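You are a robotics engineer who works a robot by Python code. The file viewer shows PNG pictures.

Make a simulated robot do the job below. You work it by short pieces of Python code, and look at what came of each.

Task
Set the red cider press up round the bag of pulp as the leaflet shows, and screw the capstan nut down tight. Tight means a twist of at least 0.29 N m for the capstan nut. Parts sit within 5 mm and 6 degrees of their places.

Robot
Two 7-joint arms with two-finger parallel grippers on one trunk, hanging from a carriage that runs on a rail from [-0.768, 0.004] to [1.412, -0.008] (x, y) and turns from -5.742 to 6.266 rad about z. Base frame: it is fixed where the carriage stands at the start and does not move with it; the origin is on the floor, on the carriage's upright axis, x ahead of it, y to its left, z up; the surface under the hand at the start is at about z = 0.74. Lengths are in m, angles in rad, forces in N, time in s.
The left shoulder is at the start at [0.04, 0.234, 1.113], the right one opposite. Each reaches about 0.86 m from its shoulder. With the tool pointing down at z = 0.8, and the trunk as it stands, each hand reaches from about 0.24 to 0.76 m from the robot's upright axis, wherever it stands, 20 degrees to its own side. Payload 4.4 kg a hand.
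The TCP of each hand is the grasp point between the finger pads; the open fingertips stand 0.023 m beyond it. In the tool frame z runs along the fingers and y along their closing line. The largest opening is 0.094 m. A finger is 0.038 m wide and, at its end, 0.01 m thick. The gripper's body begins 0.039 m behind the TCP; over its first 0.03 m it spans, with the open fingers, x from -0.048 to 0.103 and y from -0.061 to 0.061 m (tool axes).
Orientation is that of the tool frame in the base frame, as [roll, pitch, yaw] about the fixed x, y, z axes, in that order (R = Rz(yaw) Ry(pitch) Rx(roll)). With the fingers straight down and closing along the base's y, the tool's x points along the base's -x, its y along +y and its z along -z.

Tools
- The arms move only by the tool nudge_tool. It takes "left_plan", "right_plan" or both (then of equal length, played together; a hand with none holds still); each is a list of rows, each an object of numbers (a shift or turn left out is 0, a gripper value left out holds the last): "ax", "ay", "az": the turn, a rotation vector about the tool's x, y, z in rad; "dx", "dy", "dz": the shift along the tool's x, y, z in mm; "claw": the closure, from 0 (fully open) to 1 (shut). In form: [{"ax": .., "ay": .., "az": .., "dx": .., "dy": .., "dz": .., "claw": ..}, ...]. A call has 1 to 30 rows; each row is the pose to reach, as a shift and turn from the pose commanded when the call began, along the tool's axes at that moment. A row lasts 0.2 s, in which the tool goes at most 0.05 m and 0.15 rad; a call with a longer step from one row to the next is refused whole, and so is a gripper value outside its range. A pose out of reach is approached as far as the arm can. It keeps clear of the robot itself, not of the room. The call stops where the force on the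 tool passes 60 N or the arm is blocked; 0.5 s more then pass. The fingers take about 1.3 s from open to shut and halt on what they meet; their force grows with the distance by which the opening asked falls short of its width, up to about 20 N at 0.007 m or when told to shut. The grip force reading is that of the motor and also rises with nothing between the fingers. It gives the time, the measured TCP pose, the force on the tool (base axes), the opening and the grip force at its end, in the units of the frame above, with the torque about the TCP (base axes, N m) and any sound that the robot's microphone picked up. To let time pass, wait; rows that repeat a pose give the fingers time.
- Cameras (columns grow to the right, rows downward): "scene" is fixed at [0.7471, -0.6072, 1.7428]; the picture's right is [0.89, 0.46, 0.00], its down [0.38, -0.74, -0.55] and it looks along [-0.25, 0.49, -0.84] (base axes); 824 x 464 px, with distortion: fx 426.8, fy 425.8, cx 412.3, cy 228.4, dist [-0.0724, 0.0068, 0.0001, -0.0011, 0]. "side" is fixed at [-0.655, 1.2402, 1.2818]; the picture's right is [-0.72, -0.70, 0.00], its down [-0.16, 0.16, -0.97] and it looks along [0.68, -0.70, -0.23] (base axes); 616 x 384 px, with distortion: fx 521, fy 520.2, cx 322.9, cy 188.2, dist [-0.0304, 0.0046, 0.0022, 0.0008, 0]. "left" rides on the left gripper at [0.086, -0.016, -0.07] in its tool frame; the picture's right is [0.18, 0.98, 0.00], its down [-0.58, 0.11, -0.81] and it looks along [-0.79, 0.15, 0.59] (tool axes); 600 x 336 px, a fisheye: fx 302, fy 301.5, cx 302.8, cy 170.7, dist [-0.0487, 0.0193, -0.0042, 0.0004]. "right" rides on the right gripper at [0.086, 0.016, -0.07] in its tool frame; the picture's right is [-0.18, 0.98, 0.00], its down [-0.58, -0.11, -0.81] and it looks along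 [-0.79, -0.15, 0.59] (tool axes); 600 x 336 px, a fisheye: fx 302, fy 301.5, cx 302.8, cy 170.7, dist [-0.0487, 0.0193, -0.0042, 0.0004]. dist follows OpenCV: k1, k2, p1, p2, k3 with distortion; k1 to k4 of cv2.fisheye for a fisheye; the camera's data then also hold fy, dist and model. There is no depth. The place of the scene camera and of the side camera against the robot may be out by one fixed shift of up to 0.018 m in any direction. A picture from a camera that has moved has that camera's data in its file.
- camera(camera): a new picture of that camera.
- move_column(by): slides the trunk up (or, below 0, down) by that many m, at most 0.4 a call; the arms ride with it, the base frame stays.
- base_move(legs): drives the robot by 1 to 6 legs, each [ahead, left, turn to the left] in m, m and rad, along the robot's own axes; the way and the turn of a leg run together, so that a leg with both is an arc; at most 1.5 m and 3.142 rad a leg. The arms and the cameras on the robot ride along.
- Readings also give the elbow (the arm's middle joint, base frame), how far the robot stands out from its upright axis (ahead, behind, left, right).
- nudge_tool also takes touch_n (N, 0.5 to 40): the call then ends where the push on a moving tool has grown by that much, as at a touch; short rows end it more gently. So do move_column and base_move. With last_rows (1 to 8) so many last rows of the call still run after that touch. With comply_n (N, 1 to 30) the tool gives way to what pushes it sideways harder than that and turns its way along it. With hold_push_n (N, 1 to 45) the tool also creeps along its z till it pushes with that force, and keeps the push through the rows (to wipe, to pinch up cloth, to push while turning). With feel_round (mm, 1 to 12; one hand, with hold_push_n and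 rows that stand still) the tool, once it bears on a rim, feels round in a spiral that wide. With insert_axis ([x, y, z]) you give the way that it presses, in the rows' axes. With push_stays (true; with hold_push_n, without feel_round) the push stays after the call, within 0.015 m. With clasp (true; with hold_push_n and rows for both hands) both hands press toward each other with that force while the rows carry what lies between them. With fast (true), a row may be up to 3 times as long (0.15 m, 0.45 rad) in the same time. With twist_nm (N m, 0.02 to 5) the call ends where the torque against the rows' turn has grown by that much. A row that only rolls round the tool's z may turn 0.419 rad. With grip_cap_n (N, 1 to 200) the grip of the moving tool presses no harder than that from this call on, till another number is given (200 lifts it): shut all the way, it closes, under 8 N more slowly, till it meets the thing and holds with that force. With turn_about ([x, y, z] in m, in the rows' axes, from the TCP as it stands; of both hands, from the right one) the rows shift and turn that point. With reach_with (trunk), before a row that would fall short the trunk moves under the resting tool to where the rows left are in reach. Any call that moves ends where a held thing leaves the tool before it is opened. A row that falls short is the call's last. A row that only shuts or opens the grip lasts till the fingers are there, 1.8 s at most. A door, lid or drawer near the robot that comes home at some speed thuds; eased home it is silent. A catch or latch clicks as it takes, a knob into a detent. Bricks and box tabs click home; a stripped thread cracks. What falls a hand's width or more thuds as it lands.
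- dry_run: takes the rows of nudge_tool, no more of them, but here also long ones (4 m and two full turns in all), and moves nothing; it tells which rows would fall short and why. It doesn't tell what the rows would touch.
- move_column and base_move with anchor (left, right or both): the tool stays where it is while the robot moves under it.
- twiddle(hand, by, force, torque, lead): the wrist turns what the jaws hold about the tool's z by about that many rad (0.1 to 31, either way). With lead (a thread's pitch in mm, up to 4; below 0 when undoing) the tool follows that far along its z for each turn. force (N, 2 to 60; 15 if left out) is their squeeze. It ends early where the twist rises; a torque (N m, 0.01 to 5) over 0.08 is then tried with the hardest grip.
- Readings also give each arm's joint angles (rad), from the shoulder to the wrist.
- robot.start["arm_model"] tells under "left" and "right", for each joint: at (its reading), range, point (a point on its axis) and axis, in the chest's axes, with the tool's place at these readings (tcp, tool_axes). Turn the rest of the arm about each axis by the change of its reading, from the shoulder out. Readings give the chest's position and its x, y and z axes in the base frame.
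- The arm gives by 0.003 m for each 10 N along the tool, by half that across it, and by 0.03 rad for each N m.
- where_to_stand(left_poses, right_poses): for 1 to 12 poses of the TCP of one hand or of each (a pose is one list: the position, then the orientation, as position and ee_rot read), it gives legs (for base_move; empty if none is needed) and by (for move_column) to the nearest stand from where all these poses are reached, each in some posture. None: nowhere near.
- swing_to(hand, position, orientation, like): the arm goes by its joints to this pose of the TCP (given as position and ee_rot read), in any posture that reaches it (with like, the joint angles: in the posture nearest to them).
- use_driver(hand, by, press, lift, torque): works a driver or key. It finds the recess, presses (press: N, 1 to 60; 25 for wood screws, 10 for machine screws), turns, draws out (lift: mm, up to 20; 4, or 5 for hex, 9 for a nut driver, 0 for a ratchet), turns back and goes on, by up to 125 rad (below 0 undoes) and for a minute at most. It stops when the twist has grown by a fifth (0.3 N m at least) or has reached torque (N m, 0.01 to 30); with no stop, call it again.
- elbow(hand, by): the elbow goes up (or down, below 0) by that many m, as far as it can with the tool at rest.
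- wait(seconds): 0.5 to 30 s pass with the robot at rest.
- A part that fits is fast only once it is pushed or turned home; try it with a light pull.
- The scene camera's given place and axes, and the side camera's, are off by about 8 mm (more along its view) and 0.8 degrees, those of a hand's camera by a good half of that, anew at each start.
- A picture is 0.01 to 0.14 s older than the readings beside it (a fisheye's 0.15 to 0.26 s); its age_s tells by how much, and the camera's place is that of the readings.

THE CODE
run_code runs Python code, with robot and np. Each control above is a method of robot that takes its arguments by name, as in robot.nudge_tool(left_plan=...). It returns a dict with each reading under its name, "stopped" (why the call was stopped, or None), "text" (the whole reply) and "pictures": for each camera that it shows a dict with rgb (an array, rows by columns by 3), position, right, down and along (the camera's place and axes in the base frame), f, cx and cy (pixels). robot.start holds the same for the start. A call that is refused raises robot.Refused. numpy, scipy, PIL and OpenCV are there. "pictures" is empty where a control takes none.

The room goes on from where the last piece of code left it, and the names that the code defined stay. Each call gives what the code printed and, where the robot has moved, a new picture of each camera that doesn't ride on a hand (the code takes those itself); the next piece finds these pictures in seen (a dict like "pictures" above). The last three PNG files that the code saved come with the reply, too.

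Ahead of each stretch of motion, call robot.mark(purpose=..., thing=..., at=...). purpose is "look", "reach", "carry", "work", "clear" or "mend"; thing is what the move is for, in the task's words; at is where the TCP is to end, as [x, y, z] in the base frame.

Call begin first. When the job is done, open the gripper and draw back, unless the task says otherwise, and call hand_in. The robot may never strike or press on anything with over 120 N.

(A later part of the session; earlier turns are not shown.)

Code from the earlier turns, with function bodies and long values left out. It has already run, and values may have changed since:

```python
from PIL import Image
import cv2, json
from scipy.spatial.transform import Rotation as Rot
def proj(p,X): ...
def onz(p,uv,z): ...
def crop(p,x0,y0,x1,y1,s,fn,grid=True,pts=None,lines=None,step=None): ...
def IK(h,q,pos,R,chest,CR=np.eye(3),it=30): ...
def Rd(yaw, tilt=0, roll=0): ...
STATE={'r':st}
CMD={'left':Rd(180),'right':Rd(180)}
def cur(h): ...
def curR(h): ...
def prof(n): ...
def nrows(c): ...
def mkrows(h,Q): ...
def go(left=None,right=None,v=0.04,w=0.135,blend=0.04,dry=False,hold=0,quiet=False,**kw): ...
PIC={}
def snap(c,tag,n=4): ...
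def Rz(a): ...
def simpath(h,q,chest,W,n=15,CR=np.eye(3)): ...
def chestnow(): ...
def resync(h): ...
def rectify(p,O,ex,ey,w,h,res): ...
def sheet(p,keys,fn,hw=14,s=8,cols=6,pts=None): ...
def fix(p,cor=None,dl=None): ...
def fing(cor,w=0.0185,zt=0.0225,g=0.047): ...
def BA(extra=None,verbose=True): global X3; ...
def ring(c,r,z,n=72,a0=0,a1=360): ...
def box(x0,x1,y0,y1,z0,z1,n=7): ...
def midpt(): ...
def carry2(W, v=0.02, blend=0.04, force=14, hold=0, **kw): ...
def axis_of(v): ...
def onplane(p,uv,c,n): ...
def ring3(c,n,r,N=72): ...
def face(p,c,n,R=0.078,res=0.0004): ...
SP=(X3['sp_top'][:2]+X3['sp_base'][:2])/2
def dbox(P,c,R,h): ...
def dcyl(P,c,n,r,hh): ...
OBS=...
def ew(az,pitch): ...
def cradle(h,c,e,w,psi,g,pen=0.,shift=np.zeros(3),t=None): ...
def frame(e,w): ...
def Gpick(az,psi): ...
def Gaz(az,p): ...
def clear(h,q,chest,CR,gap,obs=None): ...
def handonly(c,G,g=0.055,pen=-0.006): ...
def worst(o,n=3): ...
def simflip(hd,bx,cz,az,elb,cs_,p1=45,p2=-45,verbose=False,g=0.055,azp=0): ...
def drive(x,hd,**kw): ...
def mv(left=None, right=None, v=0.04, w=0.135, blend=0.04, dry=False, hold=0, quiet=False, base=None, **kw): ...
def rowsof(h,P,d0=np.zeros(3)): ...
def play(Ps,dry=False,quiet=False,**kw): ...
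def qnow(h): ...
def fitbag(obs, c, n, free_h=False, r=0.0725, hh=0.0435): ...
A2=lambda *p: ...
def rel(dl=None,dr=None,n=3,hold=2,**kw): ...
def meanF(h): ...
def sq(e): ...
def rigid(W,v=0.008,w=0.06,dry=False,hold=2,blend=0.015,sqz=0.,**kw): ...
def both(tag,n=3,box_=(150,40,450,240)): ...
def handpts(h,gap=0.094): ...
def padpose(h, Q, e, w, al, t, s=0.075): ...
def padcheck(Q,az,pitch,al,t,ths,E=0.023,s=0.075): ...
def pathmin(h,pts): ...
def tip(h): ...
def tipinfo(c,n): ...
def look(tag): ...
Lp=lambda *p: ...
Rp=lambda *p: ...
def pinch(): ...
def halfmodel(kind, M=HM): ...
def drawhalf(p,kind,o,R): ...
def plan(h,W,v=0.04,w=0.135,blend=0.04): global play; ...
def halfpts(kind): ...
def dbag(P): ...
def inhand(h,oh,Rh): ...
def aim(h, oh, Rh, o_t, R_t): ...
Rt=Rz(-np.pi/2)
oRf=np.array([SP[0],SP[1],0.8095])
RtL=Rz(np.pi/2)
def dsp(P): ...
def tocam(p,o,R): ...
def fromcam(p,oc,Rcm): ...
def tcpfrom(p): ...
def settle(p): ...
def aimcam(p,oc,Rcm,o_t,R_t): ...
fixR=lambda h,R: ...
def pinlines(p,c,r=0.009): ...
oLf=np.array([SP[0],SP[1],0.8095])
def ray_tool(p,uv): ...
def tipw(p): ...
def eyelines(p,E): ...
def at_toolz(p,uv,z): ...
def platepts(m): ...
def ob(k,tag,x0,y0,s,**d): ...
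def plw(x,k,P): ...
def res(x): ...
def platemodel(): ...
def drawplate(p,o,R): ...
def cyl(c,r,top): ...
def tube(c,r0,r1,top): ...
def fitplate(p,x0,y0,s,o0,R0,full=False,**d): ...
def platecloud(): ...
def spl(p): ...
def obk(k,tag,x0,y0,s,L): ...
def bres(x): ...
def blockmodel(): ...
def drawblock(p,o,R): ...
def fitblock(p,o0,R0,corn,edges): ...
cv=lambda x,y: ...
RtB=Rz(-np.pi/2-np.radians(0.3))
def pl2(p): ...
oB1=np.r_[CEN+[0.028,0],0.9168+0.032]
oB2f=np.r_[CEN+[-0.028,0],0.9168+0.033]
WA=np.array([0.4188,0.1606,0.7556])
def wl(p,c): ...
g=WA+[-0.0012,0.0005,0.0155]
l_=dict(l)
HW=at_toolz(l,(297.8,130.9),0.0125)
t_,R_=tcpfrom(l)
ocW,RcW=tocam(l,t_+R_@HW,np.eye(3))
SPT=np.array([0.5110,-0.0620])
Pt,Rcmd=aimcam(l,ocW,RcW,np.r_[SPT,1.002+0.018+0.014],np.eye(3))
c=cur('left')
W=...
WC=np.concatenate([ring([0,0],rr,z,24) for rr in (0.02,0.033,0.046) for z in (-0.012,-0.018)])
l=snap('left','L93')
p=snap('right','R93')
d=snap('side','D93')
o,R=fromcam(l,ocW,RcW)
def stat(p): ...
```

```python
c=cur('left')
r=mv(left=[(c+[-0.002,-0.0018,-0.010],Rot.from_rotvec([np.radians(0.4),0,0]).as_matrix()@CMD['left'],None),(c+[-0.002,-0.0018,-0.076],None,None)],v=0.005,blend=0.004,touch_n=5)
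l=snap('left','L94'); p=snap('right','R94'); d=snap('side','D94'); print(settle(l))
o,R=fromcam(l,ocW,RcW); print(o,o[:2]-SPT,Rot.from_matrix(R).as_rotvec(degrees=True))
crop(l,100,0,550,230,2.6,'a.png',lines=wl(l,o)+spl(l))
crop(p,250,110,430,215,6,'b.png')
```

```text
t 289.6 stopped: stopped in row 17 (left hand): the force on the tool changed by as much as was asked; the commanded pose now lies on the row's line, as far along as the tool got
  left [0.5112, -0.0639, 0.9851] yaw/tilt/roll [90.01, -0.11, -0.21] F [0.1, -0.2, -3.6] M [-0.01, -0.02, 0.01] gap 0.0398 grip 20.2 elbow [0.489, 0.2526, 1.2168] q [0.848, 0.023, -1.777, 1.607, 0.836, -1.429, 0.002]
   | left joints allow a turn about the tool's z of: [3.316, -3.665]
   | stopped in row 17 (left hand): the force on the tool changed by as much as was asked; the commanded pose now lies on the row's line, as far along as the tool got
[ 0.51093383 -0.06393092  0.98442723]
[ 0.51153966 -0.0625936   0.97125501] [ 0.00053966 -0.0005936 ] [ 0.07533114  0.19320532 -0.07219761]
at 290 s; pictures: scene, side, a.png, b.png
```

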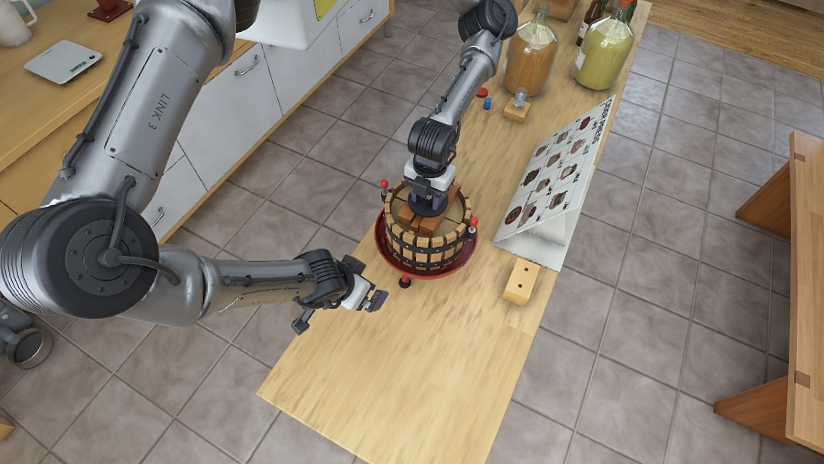

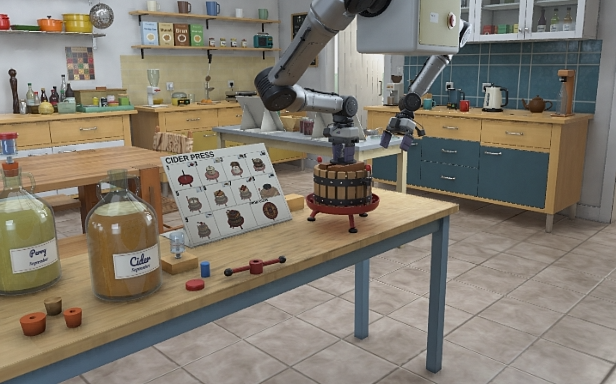

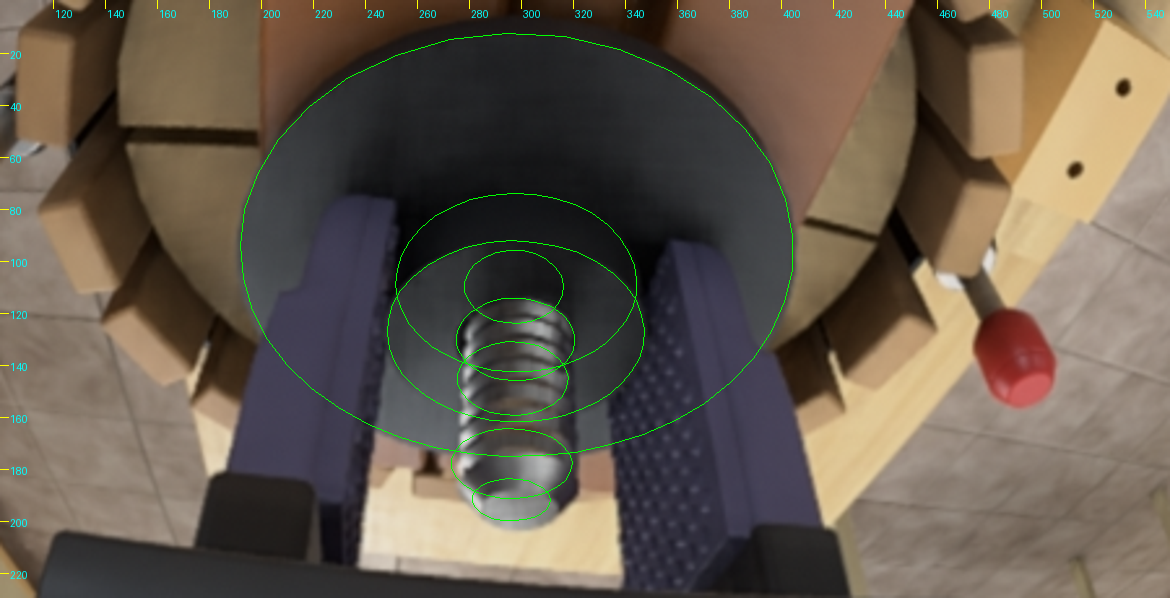

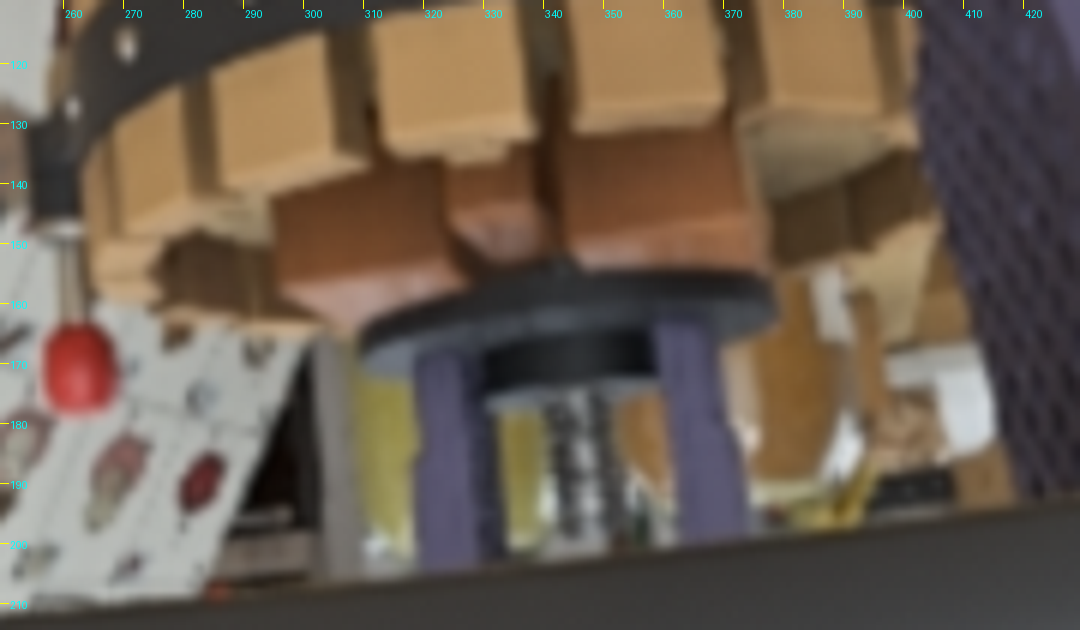

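```python
r=rel(dl=[0,0,-0.002],n=2,hold=2)
def unwrap(p,c,r0=0.0078,z0=0.93,z1=1.004,res=0.0001):
    f=fix(p); a0=np.arctan2(*(f['position'][:2]-c)[::-1]); an=a0+np.linspace(-1.3,1.3,200); zz=np.arange(z1,z0,-res)
    X=np.stack([c[0]+r0*np.cos(an)[None]+0*zz[:,None],c[1]+r0*np.sin(an)[None]+0*zz[:,None],zz[:,None]+0*an[None]],-1)
    uv=proj(f,X.reshape(-1,3)).reshape(len(zz),len(an),2).astype(np.float32); return cv2.remap(p['rgb'],uv[...,0],uv[...,1],cv2.INTER_CUBIC),zz
ims=[]
for t in ('L88','L82','R65','R34'):
    im,zz=unwrap(PIC[t],SP); ims.append(im)
    g=im[:,80:120].astype(float).mean((1,2)); m=(zz<0.992)&(zz>0.945); g=g[m]-np.convolve(g,np.ones(41)/41,'same')[m]
    ps=np.arange(0.002,0.008,0.00001); A=[abs((g*np.exp(2j*np.pi*zz[m]/p_)).sum()) for p_ in ps]; print(t,ps[np.argmax(A)])
Image.fromarray(np.concatenate(ims,1)).save('a.png')
```

```text
t 290.4 stopped: None
  left [0.5112, -0.0639, 0.9851] yaw/tilt/roll [90.01, -0.11, -0.21] F [-0.1, -0.3, 0.1] M [0.02, -0.04, -0.02] gap 0.0398 grip 19.9 elbow [0.489, 0.2526, 1.2168] q [0.848, 0.023, -1.777, 1.607, 0.834, -1.429, 0.003]
   | left_mean force: [-0.1, -0.2, 0.39]
   | right_mean force: [-0.21, 0.12, 0.02]
   | left joints allow a turn about the tool's z of: [3.316, -3.665]
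L88 0.0041000000000000055
L82 0.004110000000000006
R65 0.004150000000000006
R34 0.003890000000000005
at 290 s; pictures: scene, side, a.png
```

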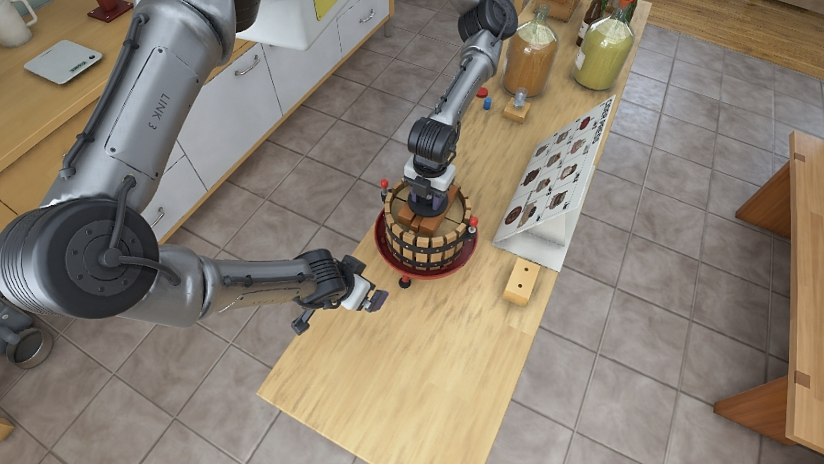

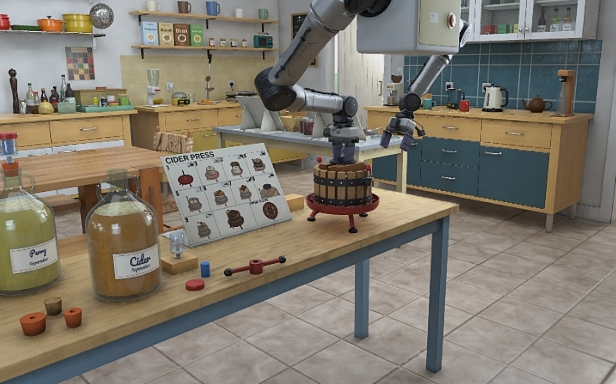

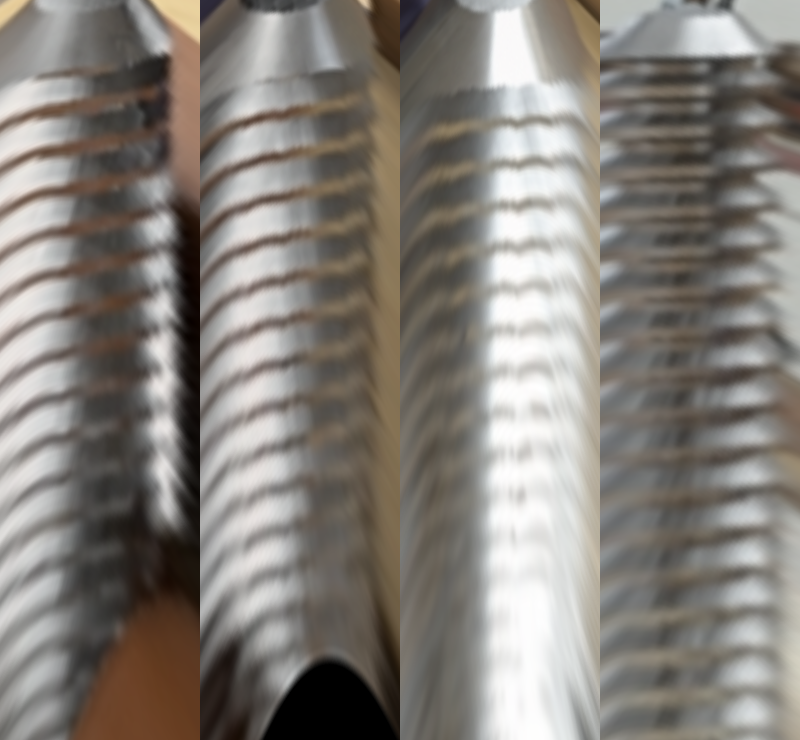

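```python
robot.mark(purpose="clear",thing="washer",at=[0.511,-0.064,1.045])
r=mv(left=[(cur('left'),None,0.45)],hold=2,quiet=True); print(r['left_finger_gap'])
l=snap('left','L95'); settle(l)
NU=np.array([0.372,0.4385,0.7676]); aN=78.4; gN=NU+[0,0,0.0045]
c=cur('left')
W=[(c+[0,0,0.062],None,None),(np.array([0.47,0.10,1.04]),Rd(140),None),(np.array([0.42,0.30,0.97]),Rd(205),None),(gN+[0,0,0.11],fixR('left',Rd(aN+180)),0.42),(gN+[0,0,0.05],None,None)]
q=qnow('left'); ch,CR=chestnow(); lo=1
for Pp,R,cl in plan('left',W+[(gN,None,None)],v=0.04,blend=0.02):
    q,e=IK('left',q,Pp,R,ch,CR); o_=clear('left',q,ch,CR,0.052); o_={k:v for k,v in o_.items() if 'washer' not in k and 'nut' not in k}; print(Pp.round(3),worst(o_,2),q.round(2))
rr=mv(left=W+[(gN,None,None)],dry=True)
```

```text
0.051
[ 0.507 -0.064  0.998] [('lH-spindle', 0.014), ('lH-blockA', 0.024)] [ 0.86  0.03 -1.77  1.64  0.84 -1.45  0.02]
[ 0.507 -0.063  1.028] [('lH-spindle', 0.015), ('lH-blockA', 0.053)] [ 0.89  0.03 -1.74  1.71  0.88 -1.51  0.05]
[ 0.503 -0.044  1.046] [('lH-spindle', 0.024), ('lH-blockA', 0.072)] [ 0.9   0.09 -1.71  1.81  0.88 -1.56  0.16]
[ 0.497 -0.019  1.045] [('lH-spindle', 0.033), ('lH-blockA', 0.071)] [ 0.87  0.16 -1.69  1.88  0.85 -1.58  0.28]
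[0.492 0.006 1.044] [('lH-spindle', 0.05), ('lH-blockA', 0.07)] [ 0.85  0.23 -1.67  1.94  0.82 -1.59  0.39]
[0.486 0.03  1.043] [('lH-spindle', 0.068), ('lH-blockB', 0.069)] [ 0.82  0.3  -1.65  1.99  0.8  -1.6   0.49]
[0.48  0.055 1.042] [('lH-blockB', 0.069), ('lH-basket', 0.081)] [ 0.79  0.37 -1.63  2.05  0.77 -1.61  0.6 ]
[0.475 0.08  1.041] [('lH-blockB', 0.076), ('lH-basket', 0.081)] [ 0.76  0.44 -1.6   2.09  0.75 -1.61  0.69]
[0.469 0.104 1.038] [('lH-basket', 0.084), ('lH-blockB', 0.087)] [ 0.73  0.52 -1.58  2.13  0.72 -1.6   0.78]
[0.463 0.127 1.03 ] [('lH-basket', 0.088), ('lH-blockB', 0.1)] [ 0.69  0.58 -1.56  2.15  0.7  -1.58  0.87]
[0.457 0.151 1.022] [('lH-basket', 0.098), ('lH-blockB', 0.116)] [ 0.65  0.65 -1.53  2.16  0.67 -1.55  0.95]
[0.452 0.174 1.014] [('lH-basket', 0.113), ('lH-blockB', 0.135)] [ 0.61  0.71 -1.5   2.17  0.65 -1.51  1.03]
[0.446 0.197 1.006] [('lH-basket', 0.131), ('lH-blockB', 0.157)] [ 0.57  0.78 -1.47  2.17  0.64 -1.47  1.11]
[0.44  0.22  0.998] [('lH-basket', 0.153), ('lH-blockB', 0.176)] [ 0.52  0.84 -1.44  2.17  0.62 -1.42  1.2 ]
[0.434 0.243 0.99 ] [('lH-basket', 0.174), ('lH-blockB', 0.196)] [ 0.48  0.89 -1.41  2.16  0.62 -1.37  1.28]
[0.428 0.267 0.982] [('lH-basket', 0.193), ('lH-blockB', 0.214)] [ 0.44  0.95 -1.38  2.14  0.61 -1.31  1.36]
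[0.423 0.29  0.973] [('lH-basket', 0.21), ('lH-table', 0.211)] [ 0.4   1.   -1.35  2.12  0.61 -1.26  1.45]
[0.416 0.311 0.963] [('lH-table', 0.201), ('lH-basket', 0.225)] [ 0.36  1.03 -1.33  2.09  0.62 -1.19  1.53]
[0.409 0.33  0.951] [('lH-table', 0.189), ('lH-blue', 0.229)] [ 0.32  1.06 -1.3   2.05  0.62 -1.13  1.62]
[0.403 0.35  0.938] [('lH-table', 0.176), ('lH-blue', 0.21)] [ 0.28  1.09 -1.28  2.01  0.62 -1.07  1.71]
[0.396 0.37  0.926] [('lH-table', 0.164), ('lH-blue', 0.193)] [ 0.24  1.11 -1.26  1.96  0.63 -1.01  1.8 ]
[0.389 0.389 0.913] [('lH-table', 0.151), ('lH-blue', 0.178)] [ 0.21  1.12 -1.23  1.9   0.64 -0.95  1.89]
[0.382 0.409 0.901] [('lH-table', 0.139), ('lH-blue', 0.161)] [ 0.17  1.13 -1.21  1.85  0.66 -0.89  1.97]
[0.376 0.428 0.888] [('lH-table', 0.126), ('lH-blue', 0.137)] [ 0.14  1.13 -1.19  1.78  0.68 -0.83  2.05]
[0.372 0.438 0.854] [('lH-table', 0.092), ('lH-blue', 0.108)] [ 0.12  1.08 -1.19  1.65  0.69 -0.76  2.05]
[0.372 0.438 0.815] [('lH-table', 0.053), ('lH-blue', 0.094)] [ 0.13  0.99 -1.21  1.5   0.7  -0.7   2.  ]
[0.372 0.438 0.786] [('lH-table', 0.024), ('lH-blue', 0.09)] [ 0.14  0.92 -1.22  1.37  0.72 -0.65  1.95]
[0.372 0.438 0.772] [('lH-table', 0.01), ('lH-blue', 0.083)] [ 0.14  0.88 -1.23  1.31  0.74 -0.62  1.93]
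27 rows: every row is in reach
at 292 s; pictures: scene, side
```

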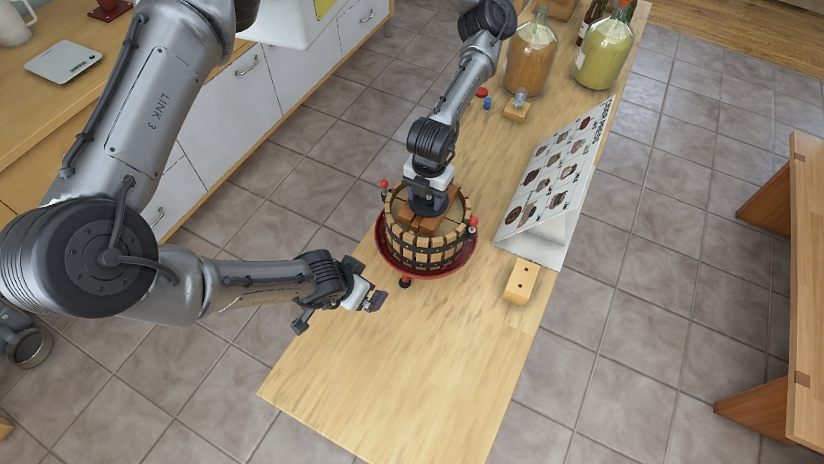

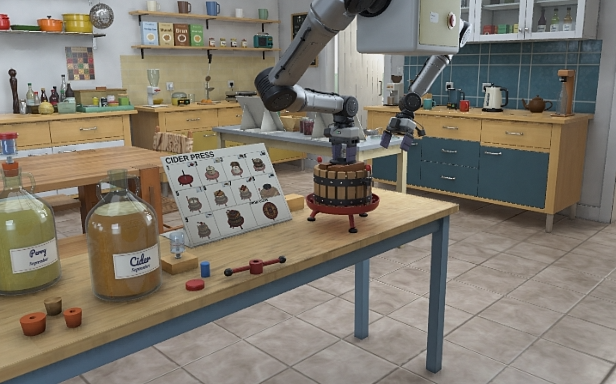

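```python
print(PIC['L95']['tcp'],tcpfrom(PIC['L95'])[0])
robot.mark(purpose="reach",thing="capstan nut",at=[float(x) for x in gN])
r=mv(left=W,v=0.04,blend=0.02,hold=3)
l=snap('left','L96'); s=snap('scene','S96'); p=snap('right','R96'); print(settle(l))
def nutmodel(hb=0.0116,H=0.030):
    L=[ring([0,0],0.017,0,40),ring([0,0],0.017,-H,40),ring([0,0],0.008,0,30)]
    for sg in (1,-1): L.append(np.linspace([sg*0.017,0,-hb],[sg*0.08,0,-hb],8)); L.append(ring([sg*0.08,0],0.0095,-hb,24))
    return L
def drawnut(p,o,R): return [proj(fix(p),o+l@R.T) for l in nutmodel()]
crop(l,180,0,440,220,4.5,'a.png',lines=drawnut(l,NU,Rz(np.radians(aN))))
crop(s,350,160,510,310,7,'b.png',lines=wl(s,np.r_[SPT,0.971]))
crop(p,250,110,430,215,6,'c.png')
```

```text
[ 0.5074 -0.0635  0.9851] [ 0.50726889 -0.06353076  0.98436274]
t 297.7 stopped: None
  left [0.3753, 0.4377, 0.8213] yaw/tilt/roll [-101.47, -0.11, -0.03] F [-0.4, -0.3, -0.1] M [0.0, 0.02, 0.0] gap 0.0544 grip 0.0 elbow [0.203, 0.5397, 1.2439] q [0.126, 1.004, -1.196, 1.527, 0.702, -0.716, 2.005]
   | left_mean force: [0.23, -0.59, 0.0]
   | right_mean force: [-0.24, 0.1, 0.13]
   | left joints allow a turn about the tool's z of: [6.109, -2.618]
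[0.37517633 0.43883368 0.81994075]
at 298 s; pictures: scene, side, a.png, b.png, c.png
```

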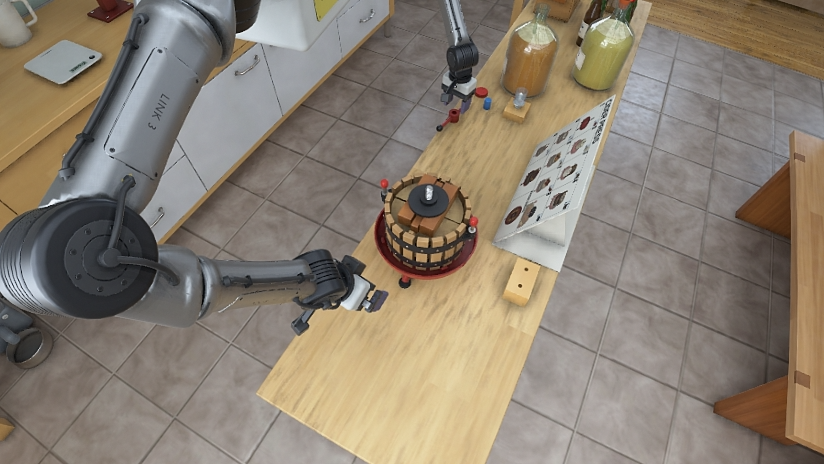

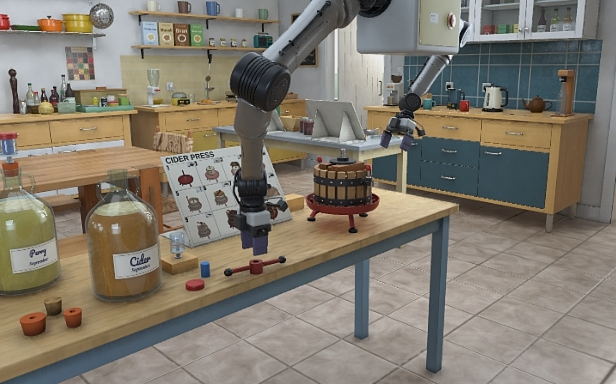

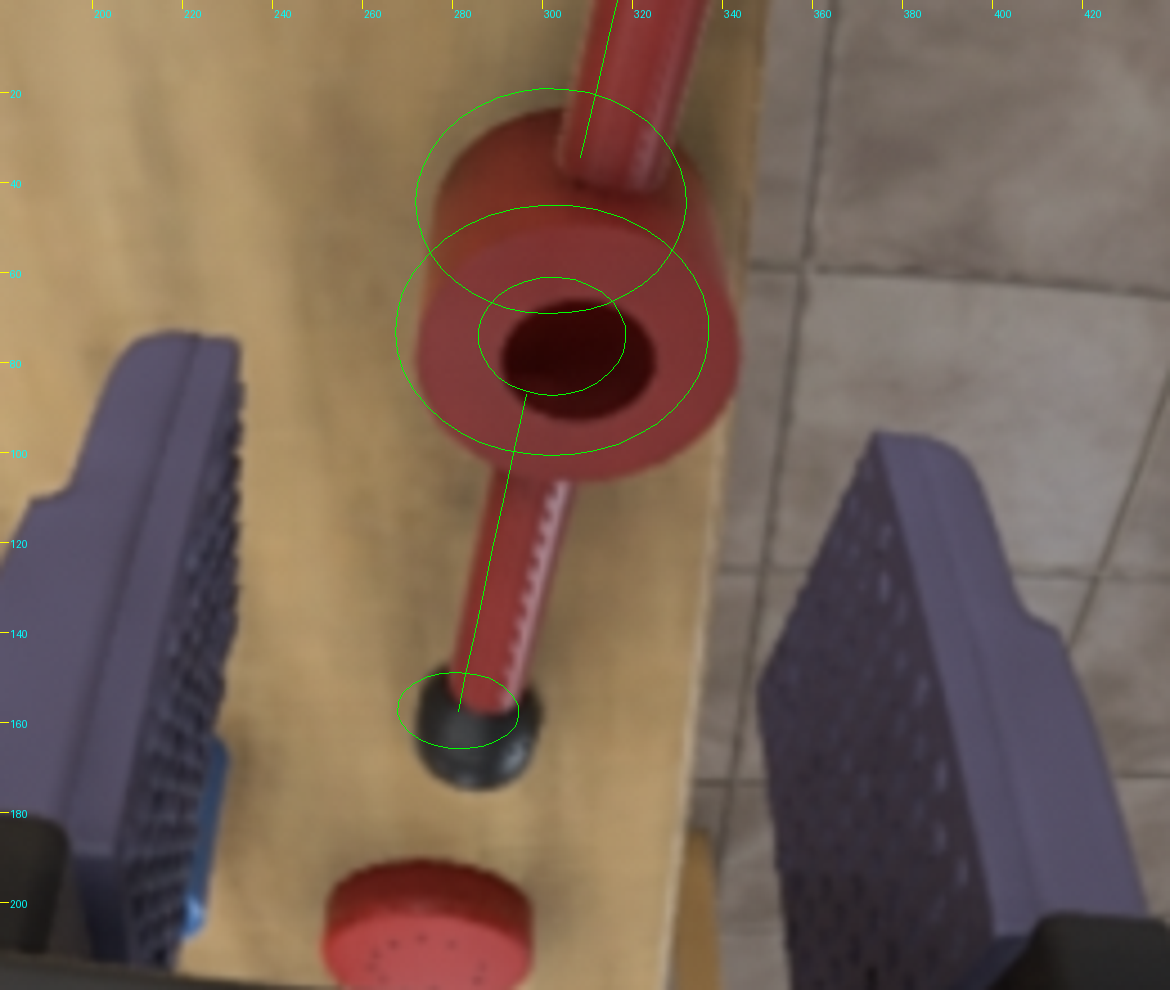

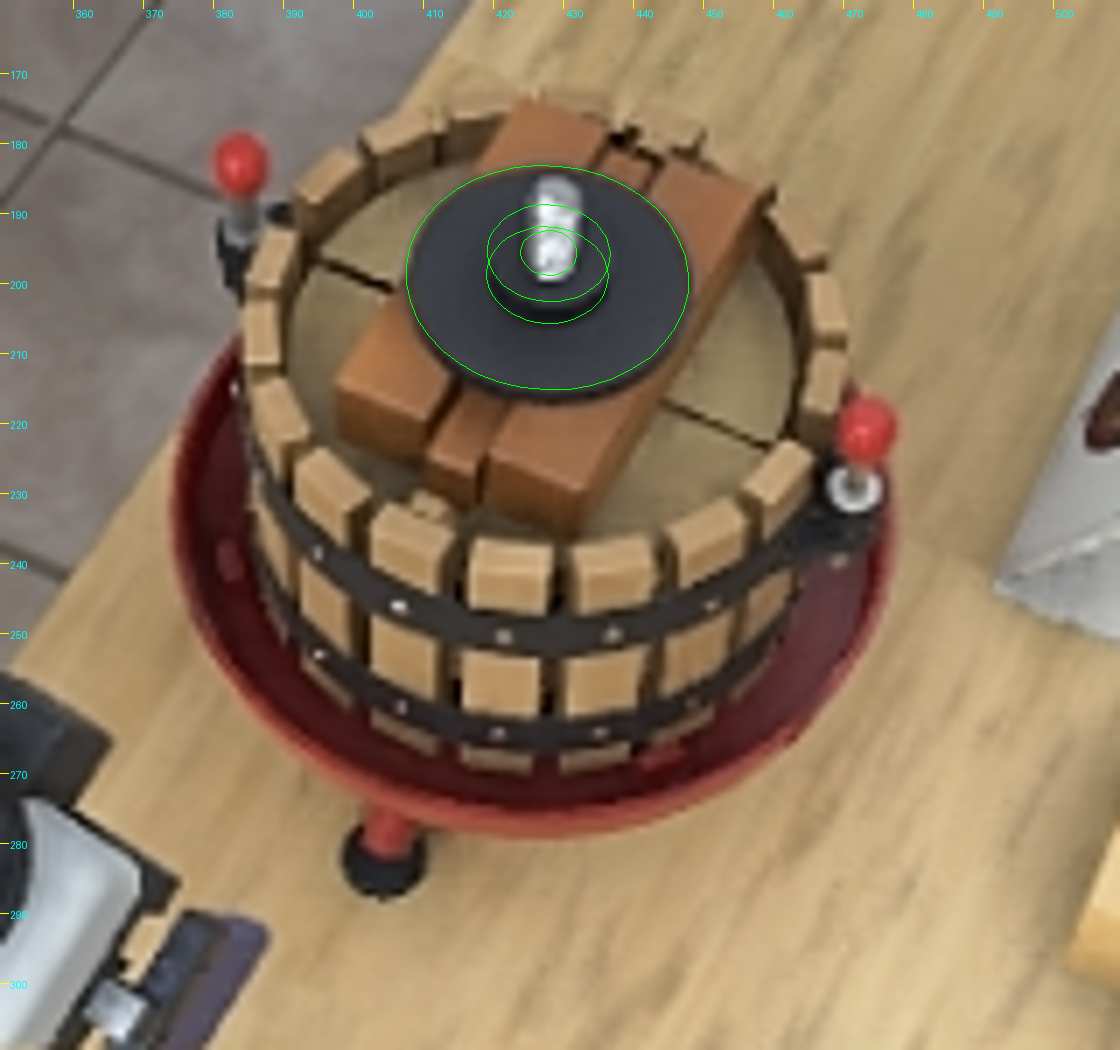

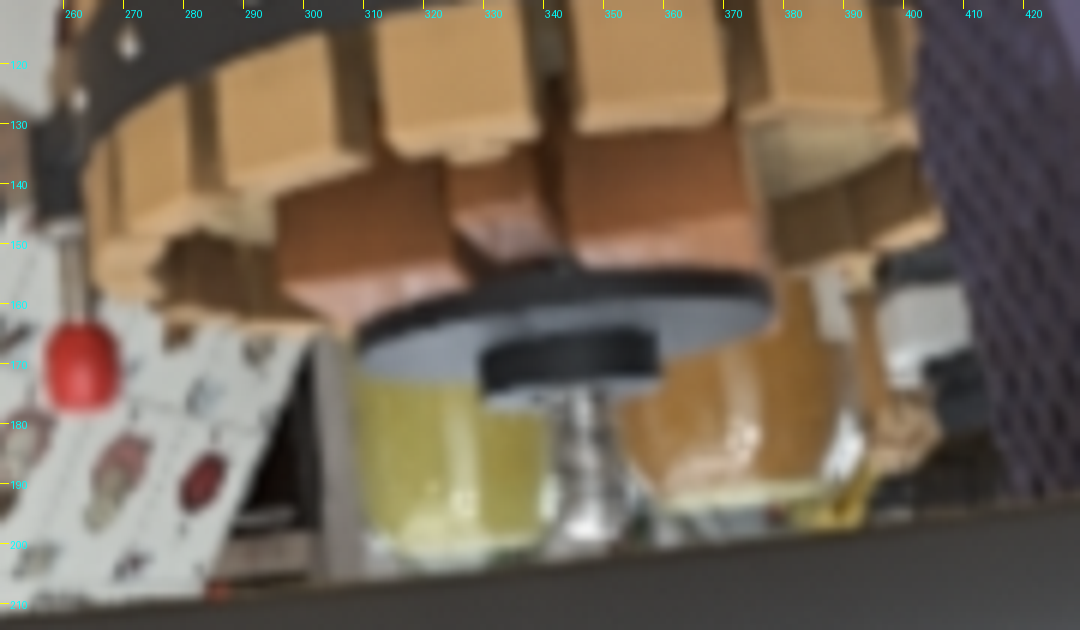

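```python
NU=onz(fix(l),(308.0,79.3),0.7685)[0]; print(NU)
t_,R_=tcpfrom(l); g=NU+[0,0,0.005]+(cur('left')-t_)*[1,1,0]-R_@[0,0.001,0]
r=mv(left=[(g+[0,0,0.028],None,None),(g,None,0.48)],v=0.012,blend=0.008,hold=3)
l2=snap('left','L97'); d=snap('side','D97'); print(settle(l2),g,tcpfrom(l2)[0])
crop(l2,180,0,440,220,4.5,'a.png',lines=drawnut(l2,NU,Rz(np.radians(aN))))
crop(d,215,230,295,290,13,'b.png')
```

```text
[0.36920815 0.44082226 0.7685    ]
t 299.6 stopped: None
  left [0.3681, 0.4401, 0.7765] yaw/tilt/roll [-101.47, -0.11, -0.03] F [0.2, -0.1, 0.0] M [0.0, 0.0, 0.01] gap 0.0492 grip 0.1 elbow [0.2103, 0.5138, 1.2142] q [0.12, 0.901, -1.206, 1.339, 0.724, -0.628, 1.93]
   | left_mean force: [-0.25, 0.29, -0.17]
   | right_mean force: [-0.12, 0.19, -0.04]
   | left joints allow a turn about the tool's z of: [6.283, -2.793]
[0.3685242  0.44031659 0.77550484] [0.37031168 0.43948887 0.77350105] [0.3689484  0.44053318 0.77450969]
at 300 s; pictures: scene, side, a.png, b.png
```

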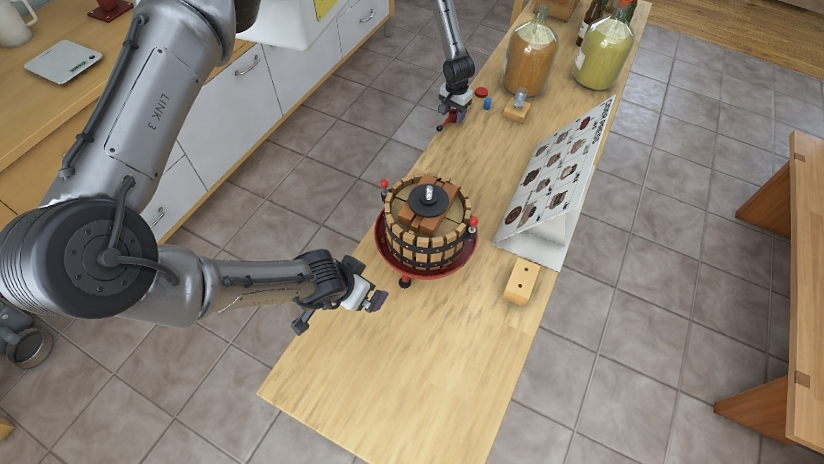

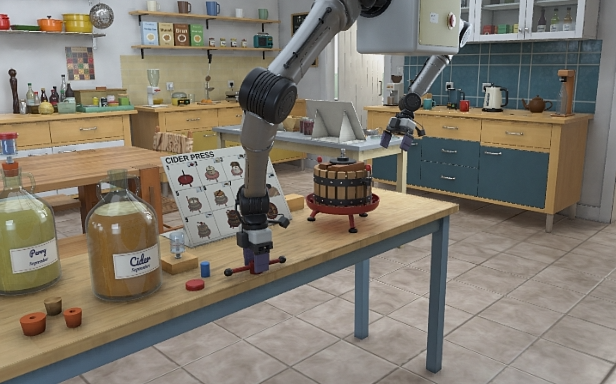

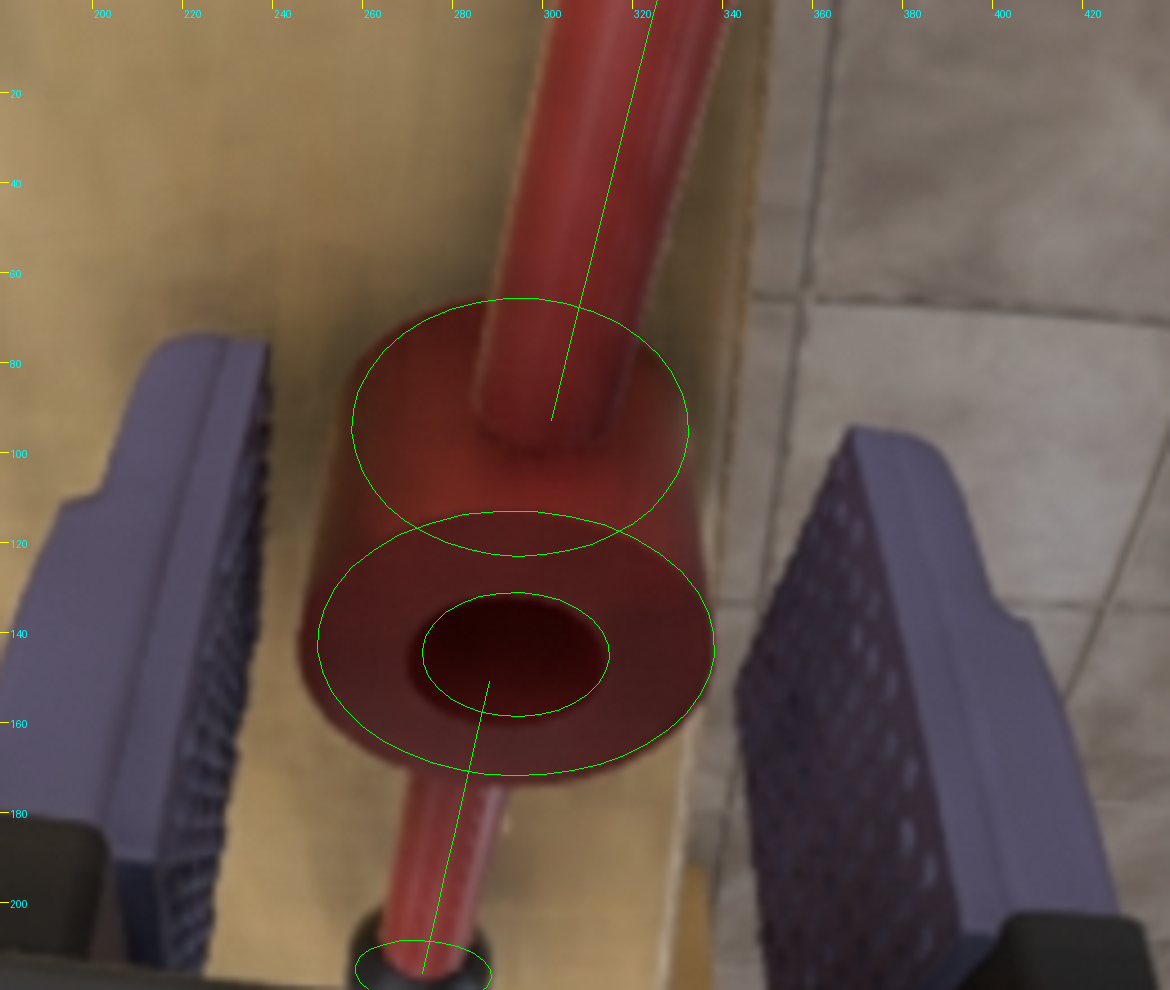

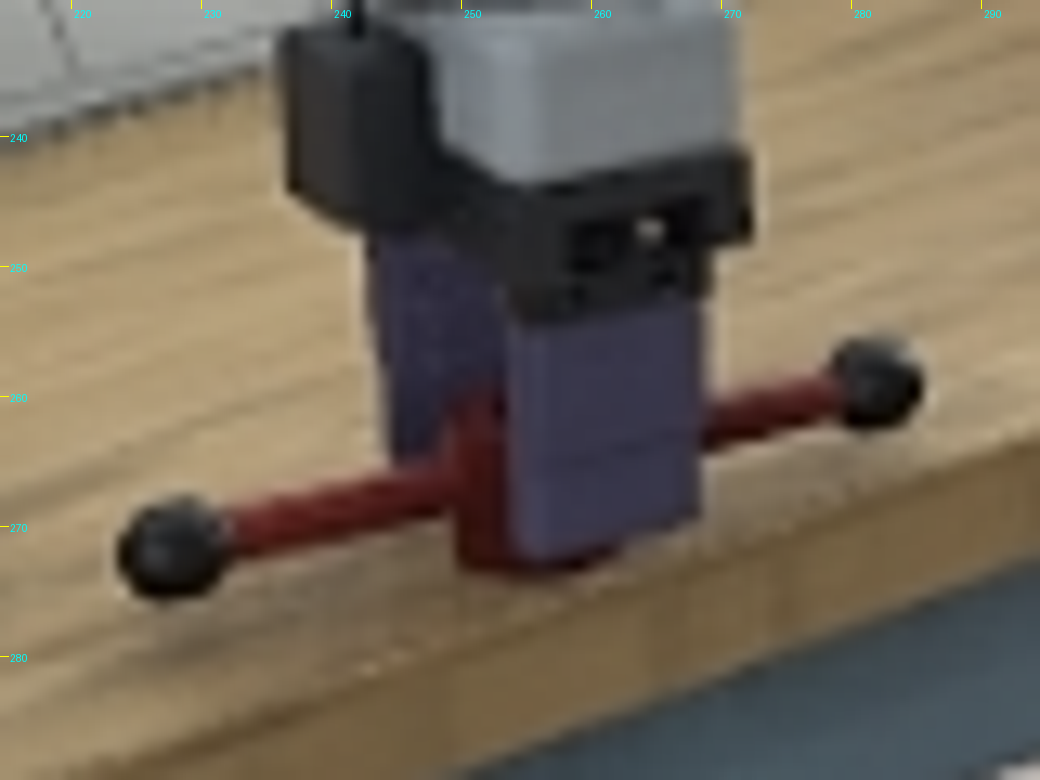

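```python
p=snap('left','L98')
print(cur('left'), qnow('left'))
crop(p,150,40,450,260,3,'L98c.png')
```

```text
[0.3685242  0.44031659 0.77550484] [ 0.12   0.901 -1.206  1.339  0.724 -0.628  1.93 ]
at 300 s; pictures: L98c.png
```

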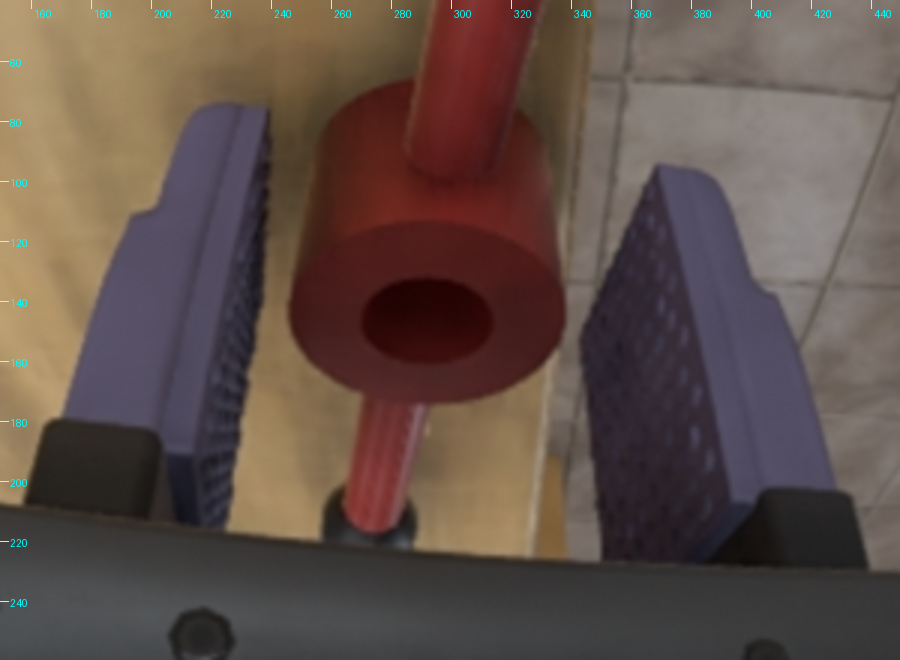

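```python
for z in (0.005,0.007,0.009):
    c=at_toolz(p,(292.3,145.8),z); a=at_toolz(p,(246,143),z); b=at_toolz(p,(338,146),z)
    print(z,c,np.linalg.norm(a-b))
print(curR('left'), CMD['left'])
print(robot.start['arm_model']['left'])
print(STATE['r']['text'])
```

```text
0.005 [ 0.00055028 -0.0010229   0.005     ] 0.03507725508163868
0.007 [-0.00170228 -0.00069982  0.007     ] 0.03600306952884032
0.009 [-0.00395484 -0.00037673  0.009     ] 0.03692888397604195
[[-1.98478332e-01 -9.80105274e-01  6.11190647e-05]
 [-9.80101735e-01  1.98477447e-01 -2.70025445e-03]
 [ 2.63440287e-03 -5.95844899e-04 -9.99996352e-01]] [[-1.99785985e-01 -9.79839273e-01 -7.48297241e-04]
 [-9.79837158e-01  1.99787128e-01 -2.06073384e-03]
 [ 2.16868811e-03  3.21503701e-04 -9.99997597e-01]]
{'at': [1.62281, 0.99623, -1.11719, 1.98584, 1.81462, -2.0101, 1.05139], 'range': [[-1.15192, 2.96706], [-0.40143, 2.56563], [-2.56563, 2.56563], [0.03491, 2.51327], [-2.86234, 2.86234], [-2.00713, 2.00713], [-3.00197, 3.00197]], 'point': [[0.04, 0.1614, 0.0], [0.04, 0.2343, 0.0], [0.101, 0.3287, 0.0032], [0.2661, 0.5334, 0.0255], [0.3377, 0.4695, 0.0766], [0.4372, 0.2956, 0.1707], [0.4372, 0.2956, 0.1157]], 'axis': [[0.0, -1.0, 0.0], [-0.0521, 0.0, 0.9986], [-0.5427, -0.8394, -0.0283], [0.4142, -0.2382, -0.8785], [-0.4498, 0.7855, -0.425], [-0.8679, -0.4968, 0.0003], [0.0004, -0.0001, 1.0]], 'slides': [False, False, False, False, False, False, False], 'tcp': [0.4372, 0.2956, 0.0087], 'tool_axes': [[-1.0, -0.0004, 0.0004], [-0.0004, 1.0, 0.0001], [-0.0004, 0.0001, -1.0]]}
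time: 299.6
left_position: [0.3681, 0.4401, 0.7765]
left_ee_rot: [-3.141, -0.002, -1.771]
left_ft_force: [0.2, -0.1, 0.0]
left_mean force: [-0.25, 0.29, -0.17]
left_ft_torque: [0.0, 0.0, 0.01]
left_finger_gap: 0.0492
left_grasp_force: 0.1
left_joint angles: [0.12, 0.901, -1.206, 1.339, 0.724, -0.628, 1.93]
left_elbow: [0.2103, 0.5138, 1.2142]
right_position: [0.4894, -0.3329, 0.9966]
right_ee_rot: [3.137, 0.474, -1.708]
right_ft_force: [0.0, -0.2, 0.9]
right_mean force: [-0.12, 0.19, -0.04]
right_ft_torque: [0.03, -0.01, -0.02]
right_finger_gap: 0.0938
right_grasp_force: 0.0
right_joint angles: [1.072, 1.398, -2.222, 2.039, 1.103, -0.239, -0.55]
right_elbow: [0.4028, -0.5755, 1.408]
left joints allow a turn about the tool's z of: [6.283, -2.793]
trunk travel left (down, up): [-0.605, 0.165]
robot x, y, heading: [0.2039, -0.0008, 0.151]
stands out: [0.296, 0.094, 0.585, 0.673]
chest position: [0.2055, -0.0013, 1.4679]
chest axes: [[0.9891, 0.1471, 0.0], [-0.1471, 0.9891, 0.0], [0.0, 0.0, 1.0]]
at 300 s; pictures: none, as the robot has not moved
```

```python
settle(p); print(cur('left'))
d=np.array([0.001,-0.0002,-0.002])
robot.mark(purpose='reach',thing='capstan nut',at=list(np.round(cur('left')+d,4)))
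r=play({'left':[(d*0.5,CMD['left'],0.52),(d,CMD['left'],0.58),(d,CMD['left'],1.0),(d,CMD['left'],1.0),(d,CMD['left'],1.0)]})
p=snap('left','L99')
crop(p,150,40,450,260,3,'L99c.png')
```

```text
[0.3687363  0.44042489 0.77500727]
t 301.0 stopped: None
  left [0.3694, 0.4392, 0.7734] yaw/tilt/roll [-101.47, -0.11, -0.03] F [0.8, 1.1, 0.1] M [0.04, 0.03, 0.0] gap 0.0359 grip 20.2 elbow [0.2111, 0.5123, 1.2125] q [0.124, 0.894, -1.208, 1.325, 0.731, -0.627, 1.922]
   | left_mean force: [0.09, 0.05, 0.53]
   | right_mean force: [0.12, 0.02, -0.16]
   | left joints allow a turn about the tool's z of: [6.283, -2.793]
at 301 s; pictures: scene, side, L99c.png
```

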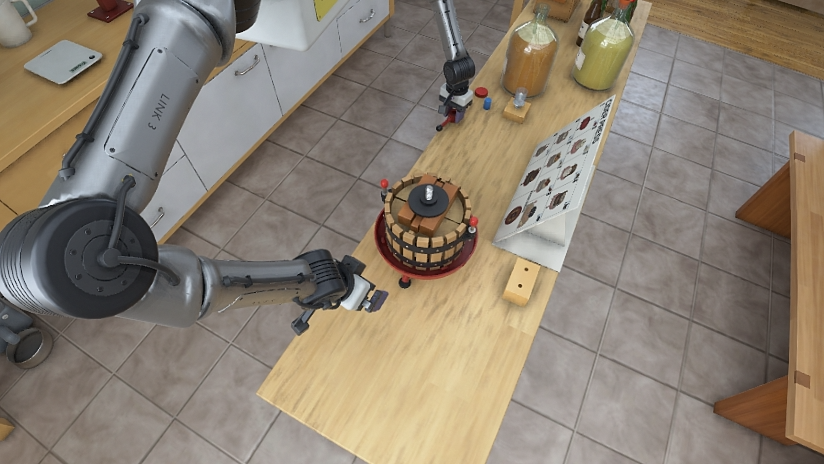

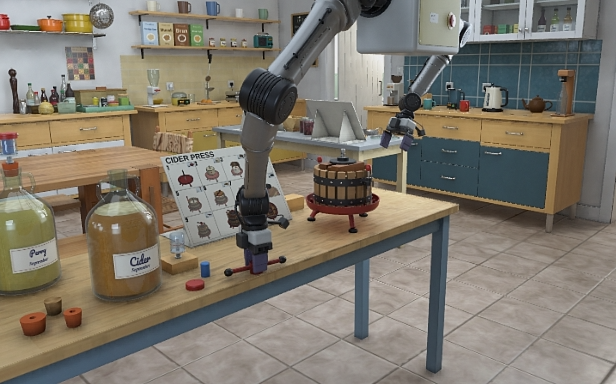

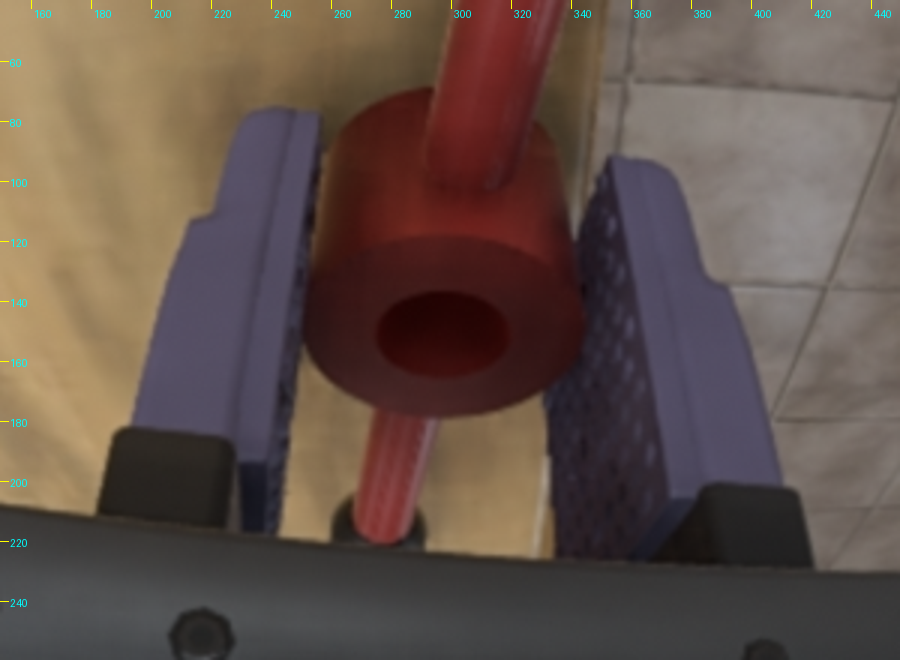

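```python
from scipy.optimize import least_squares
T=lambda X,Y:(150+X/3-0.5,40+Y/3-0.5)
outer=[T(*q) for q in [(303,316),(312,352),(345,388),(395,410),(445,417),(500,409),(550,384),(578,350),(585,320),(570,285),(530,254),(480,238),(440,235),(390,242),(340,264),(312,292)]]
inner=[T(*q) for q in [(377,333),(390,360),(415,373),(443,377),(475,371),(498,357),(509,334),(498,311),(470,295),(443,291),(410,297),(387,312)]]
for z in (0.002,0.004,0.006,0.008):
    for nm,pts in (('outer',outer),('inner',inner)):
        P=np.array([at_toolz(p,q,z) for q in pts])[:,:2]
        s=least_squares(lambda x:np.linalg.norm(P-x[:2],axis=1)-x[2],[0,0,0.01])
        print(z,nm,np.round(s.x*1000,2),np.round(np.std(s.fun)*1000,2))
print(tcpfrom(p)[0],p['tcp'])
```

```text
0.002 outer [ 1.13  0.89 17.38] 0.15
0.002 inner [0.97 0.76 8.22] 0.06
0.004 outer [-1.2   1.28 17.86] 0.15
0.004 inner [-1.36  1.15  8.45] 0.06
0.006 outer [-3.53  1.67 18.34] 0.16
0.006 inner [-3.7   1.53  8.67] 0.06
0.008 outer [-5.86  2.06 18.82] 0.16
0.008 inner [-6.03  1.92  8.9 ] 0.06
[0.37054372 0.43965377 0.77266216] [0.3694 0.4392 0.7734]
at 301 s; pictures: none, as the robot has not moved
```

```python
b1=at_toolz(p,T(497,5),0.0158); b2=at_toolz(p,T(388,520),0.0158); print(b1,b2,np.degrees(np.arctan2(*(b1-b2)[[1,0]])))
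t,R=tcpfrom(p)
oN_t=np.array([-0.0014,0.0013,0.0042])
oN=t+R@oN_t; print(oN)
ab=np.arctan2(*(R@(b1-b2))[[1,0]]); RN=Rz(ab); print(np.degrees(ab))
ocN,RcN=tocam(p,oN,RN)
settle(p)
c0=cur('left')
for yaw in (250,255,258.5,265):
    Rt_=Rd(yaw,0,0)
    W=[(c0+[0,0,0.07],None,1.0),(np.array([0.43,0.22,1.075]),Rt_,1.0),(np.array([0.511,-0.052,1.075]),Rt_,1.0),(np.array([0.511,-0.062,1.058]),Rt_,1.0)]
    print(yaw); mv(left=W,dry=True)
print(OBS.keys() if hasattr(OBS,'keys') else OBS)
```

```text
[ 0.04035069 -0.0002655   0.0158    ] [-0.07287681  0.00211113  0.0158    ] -1.2024507544091463
[0.36955082 0.44127727 0.76845878]
-100.24589818788589
250
19 rows: every row is in reach
255
19 rows: every row is in reach
258.5
19 rows: every row is in reach
265
19 rows: every row is in reach
dict_keys(['table', 'leaflet', 'rim', 'floor', 'spindle', 'washer', 'nut', 'airlock', 'jug', 'ablock', 'blue', 'spout', 'basket', 'pinA', 'pinB', 'handle1', 'handle2', 'blockA', 'blockB'])
at 301 s; pictures: scene, side
```

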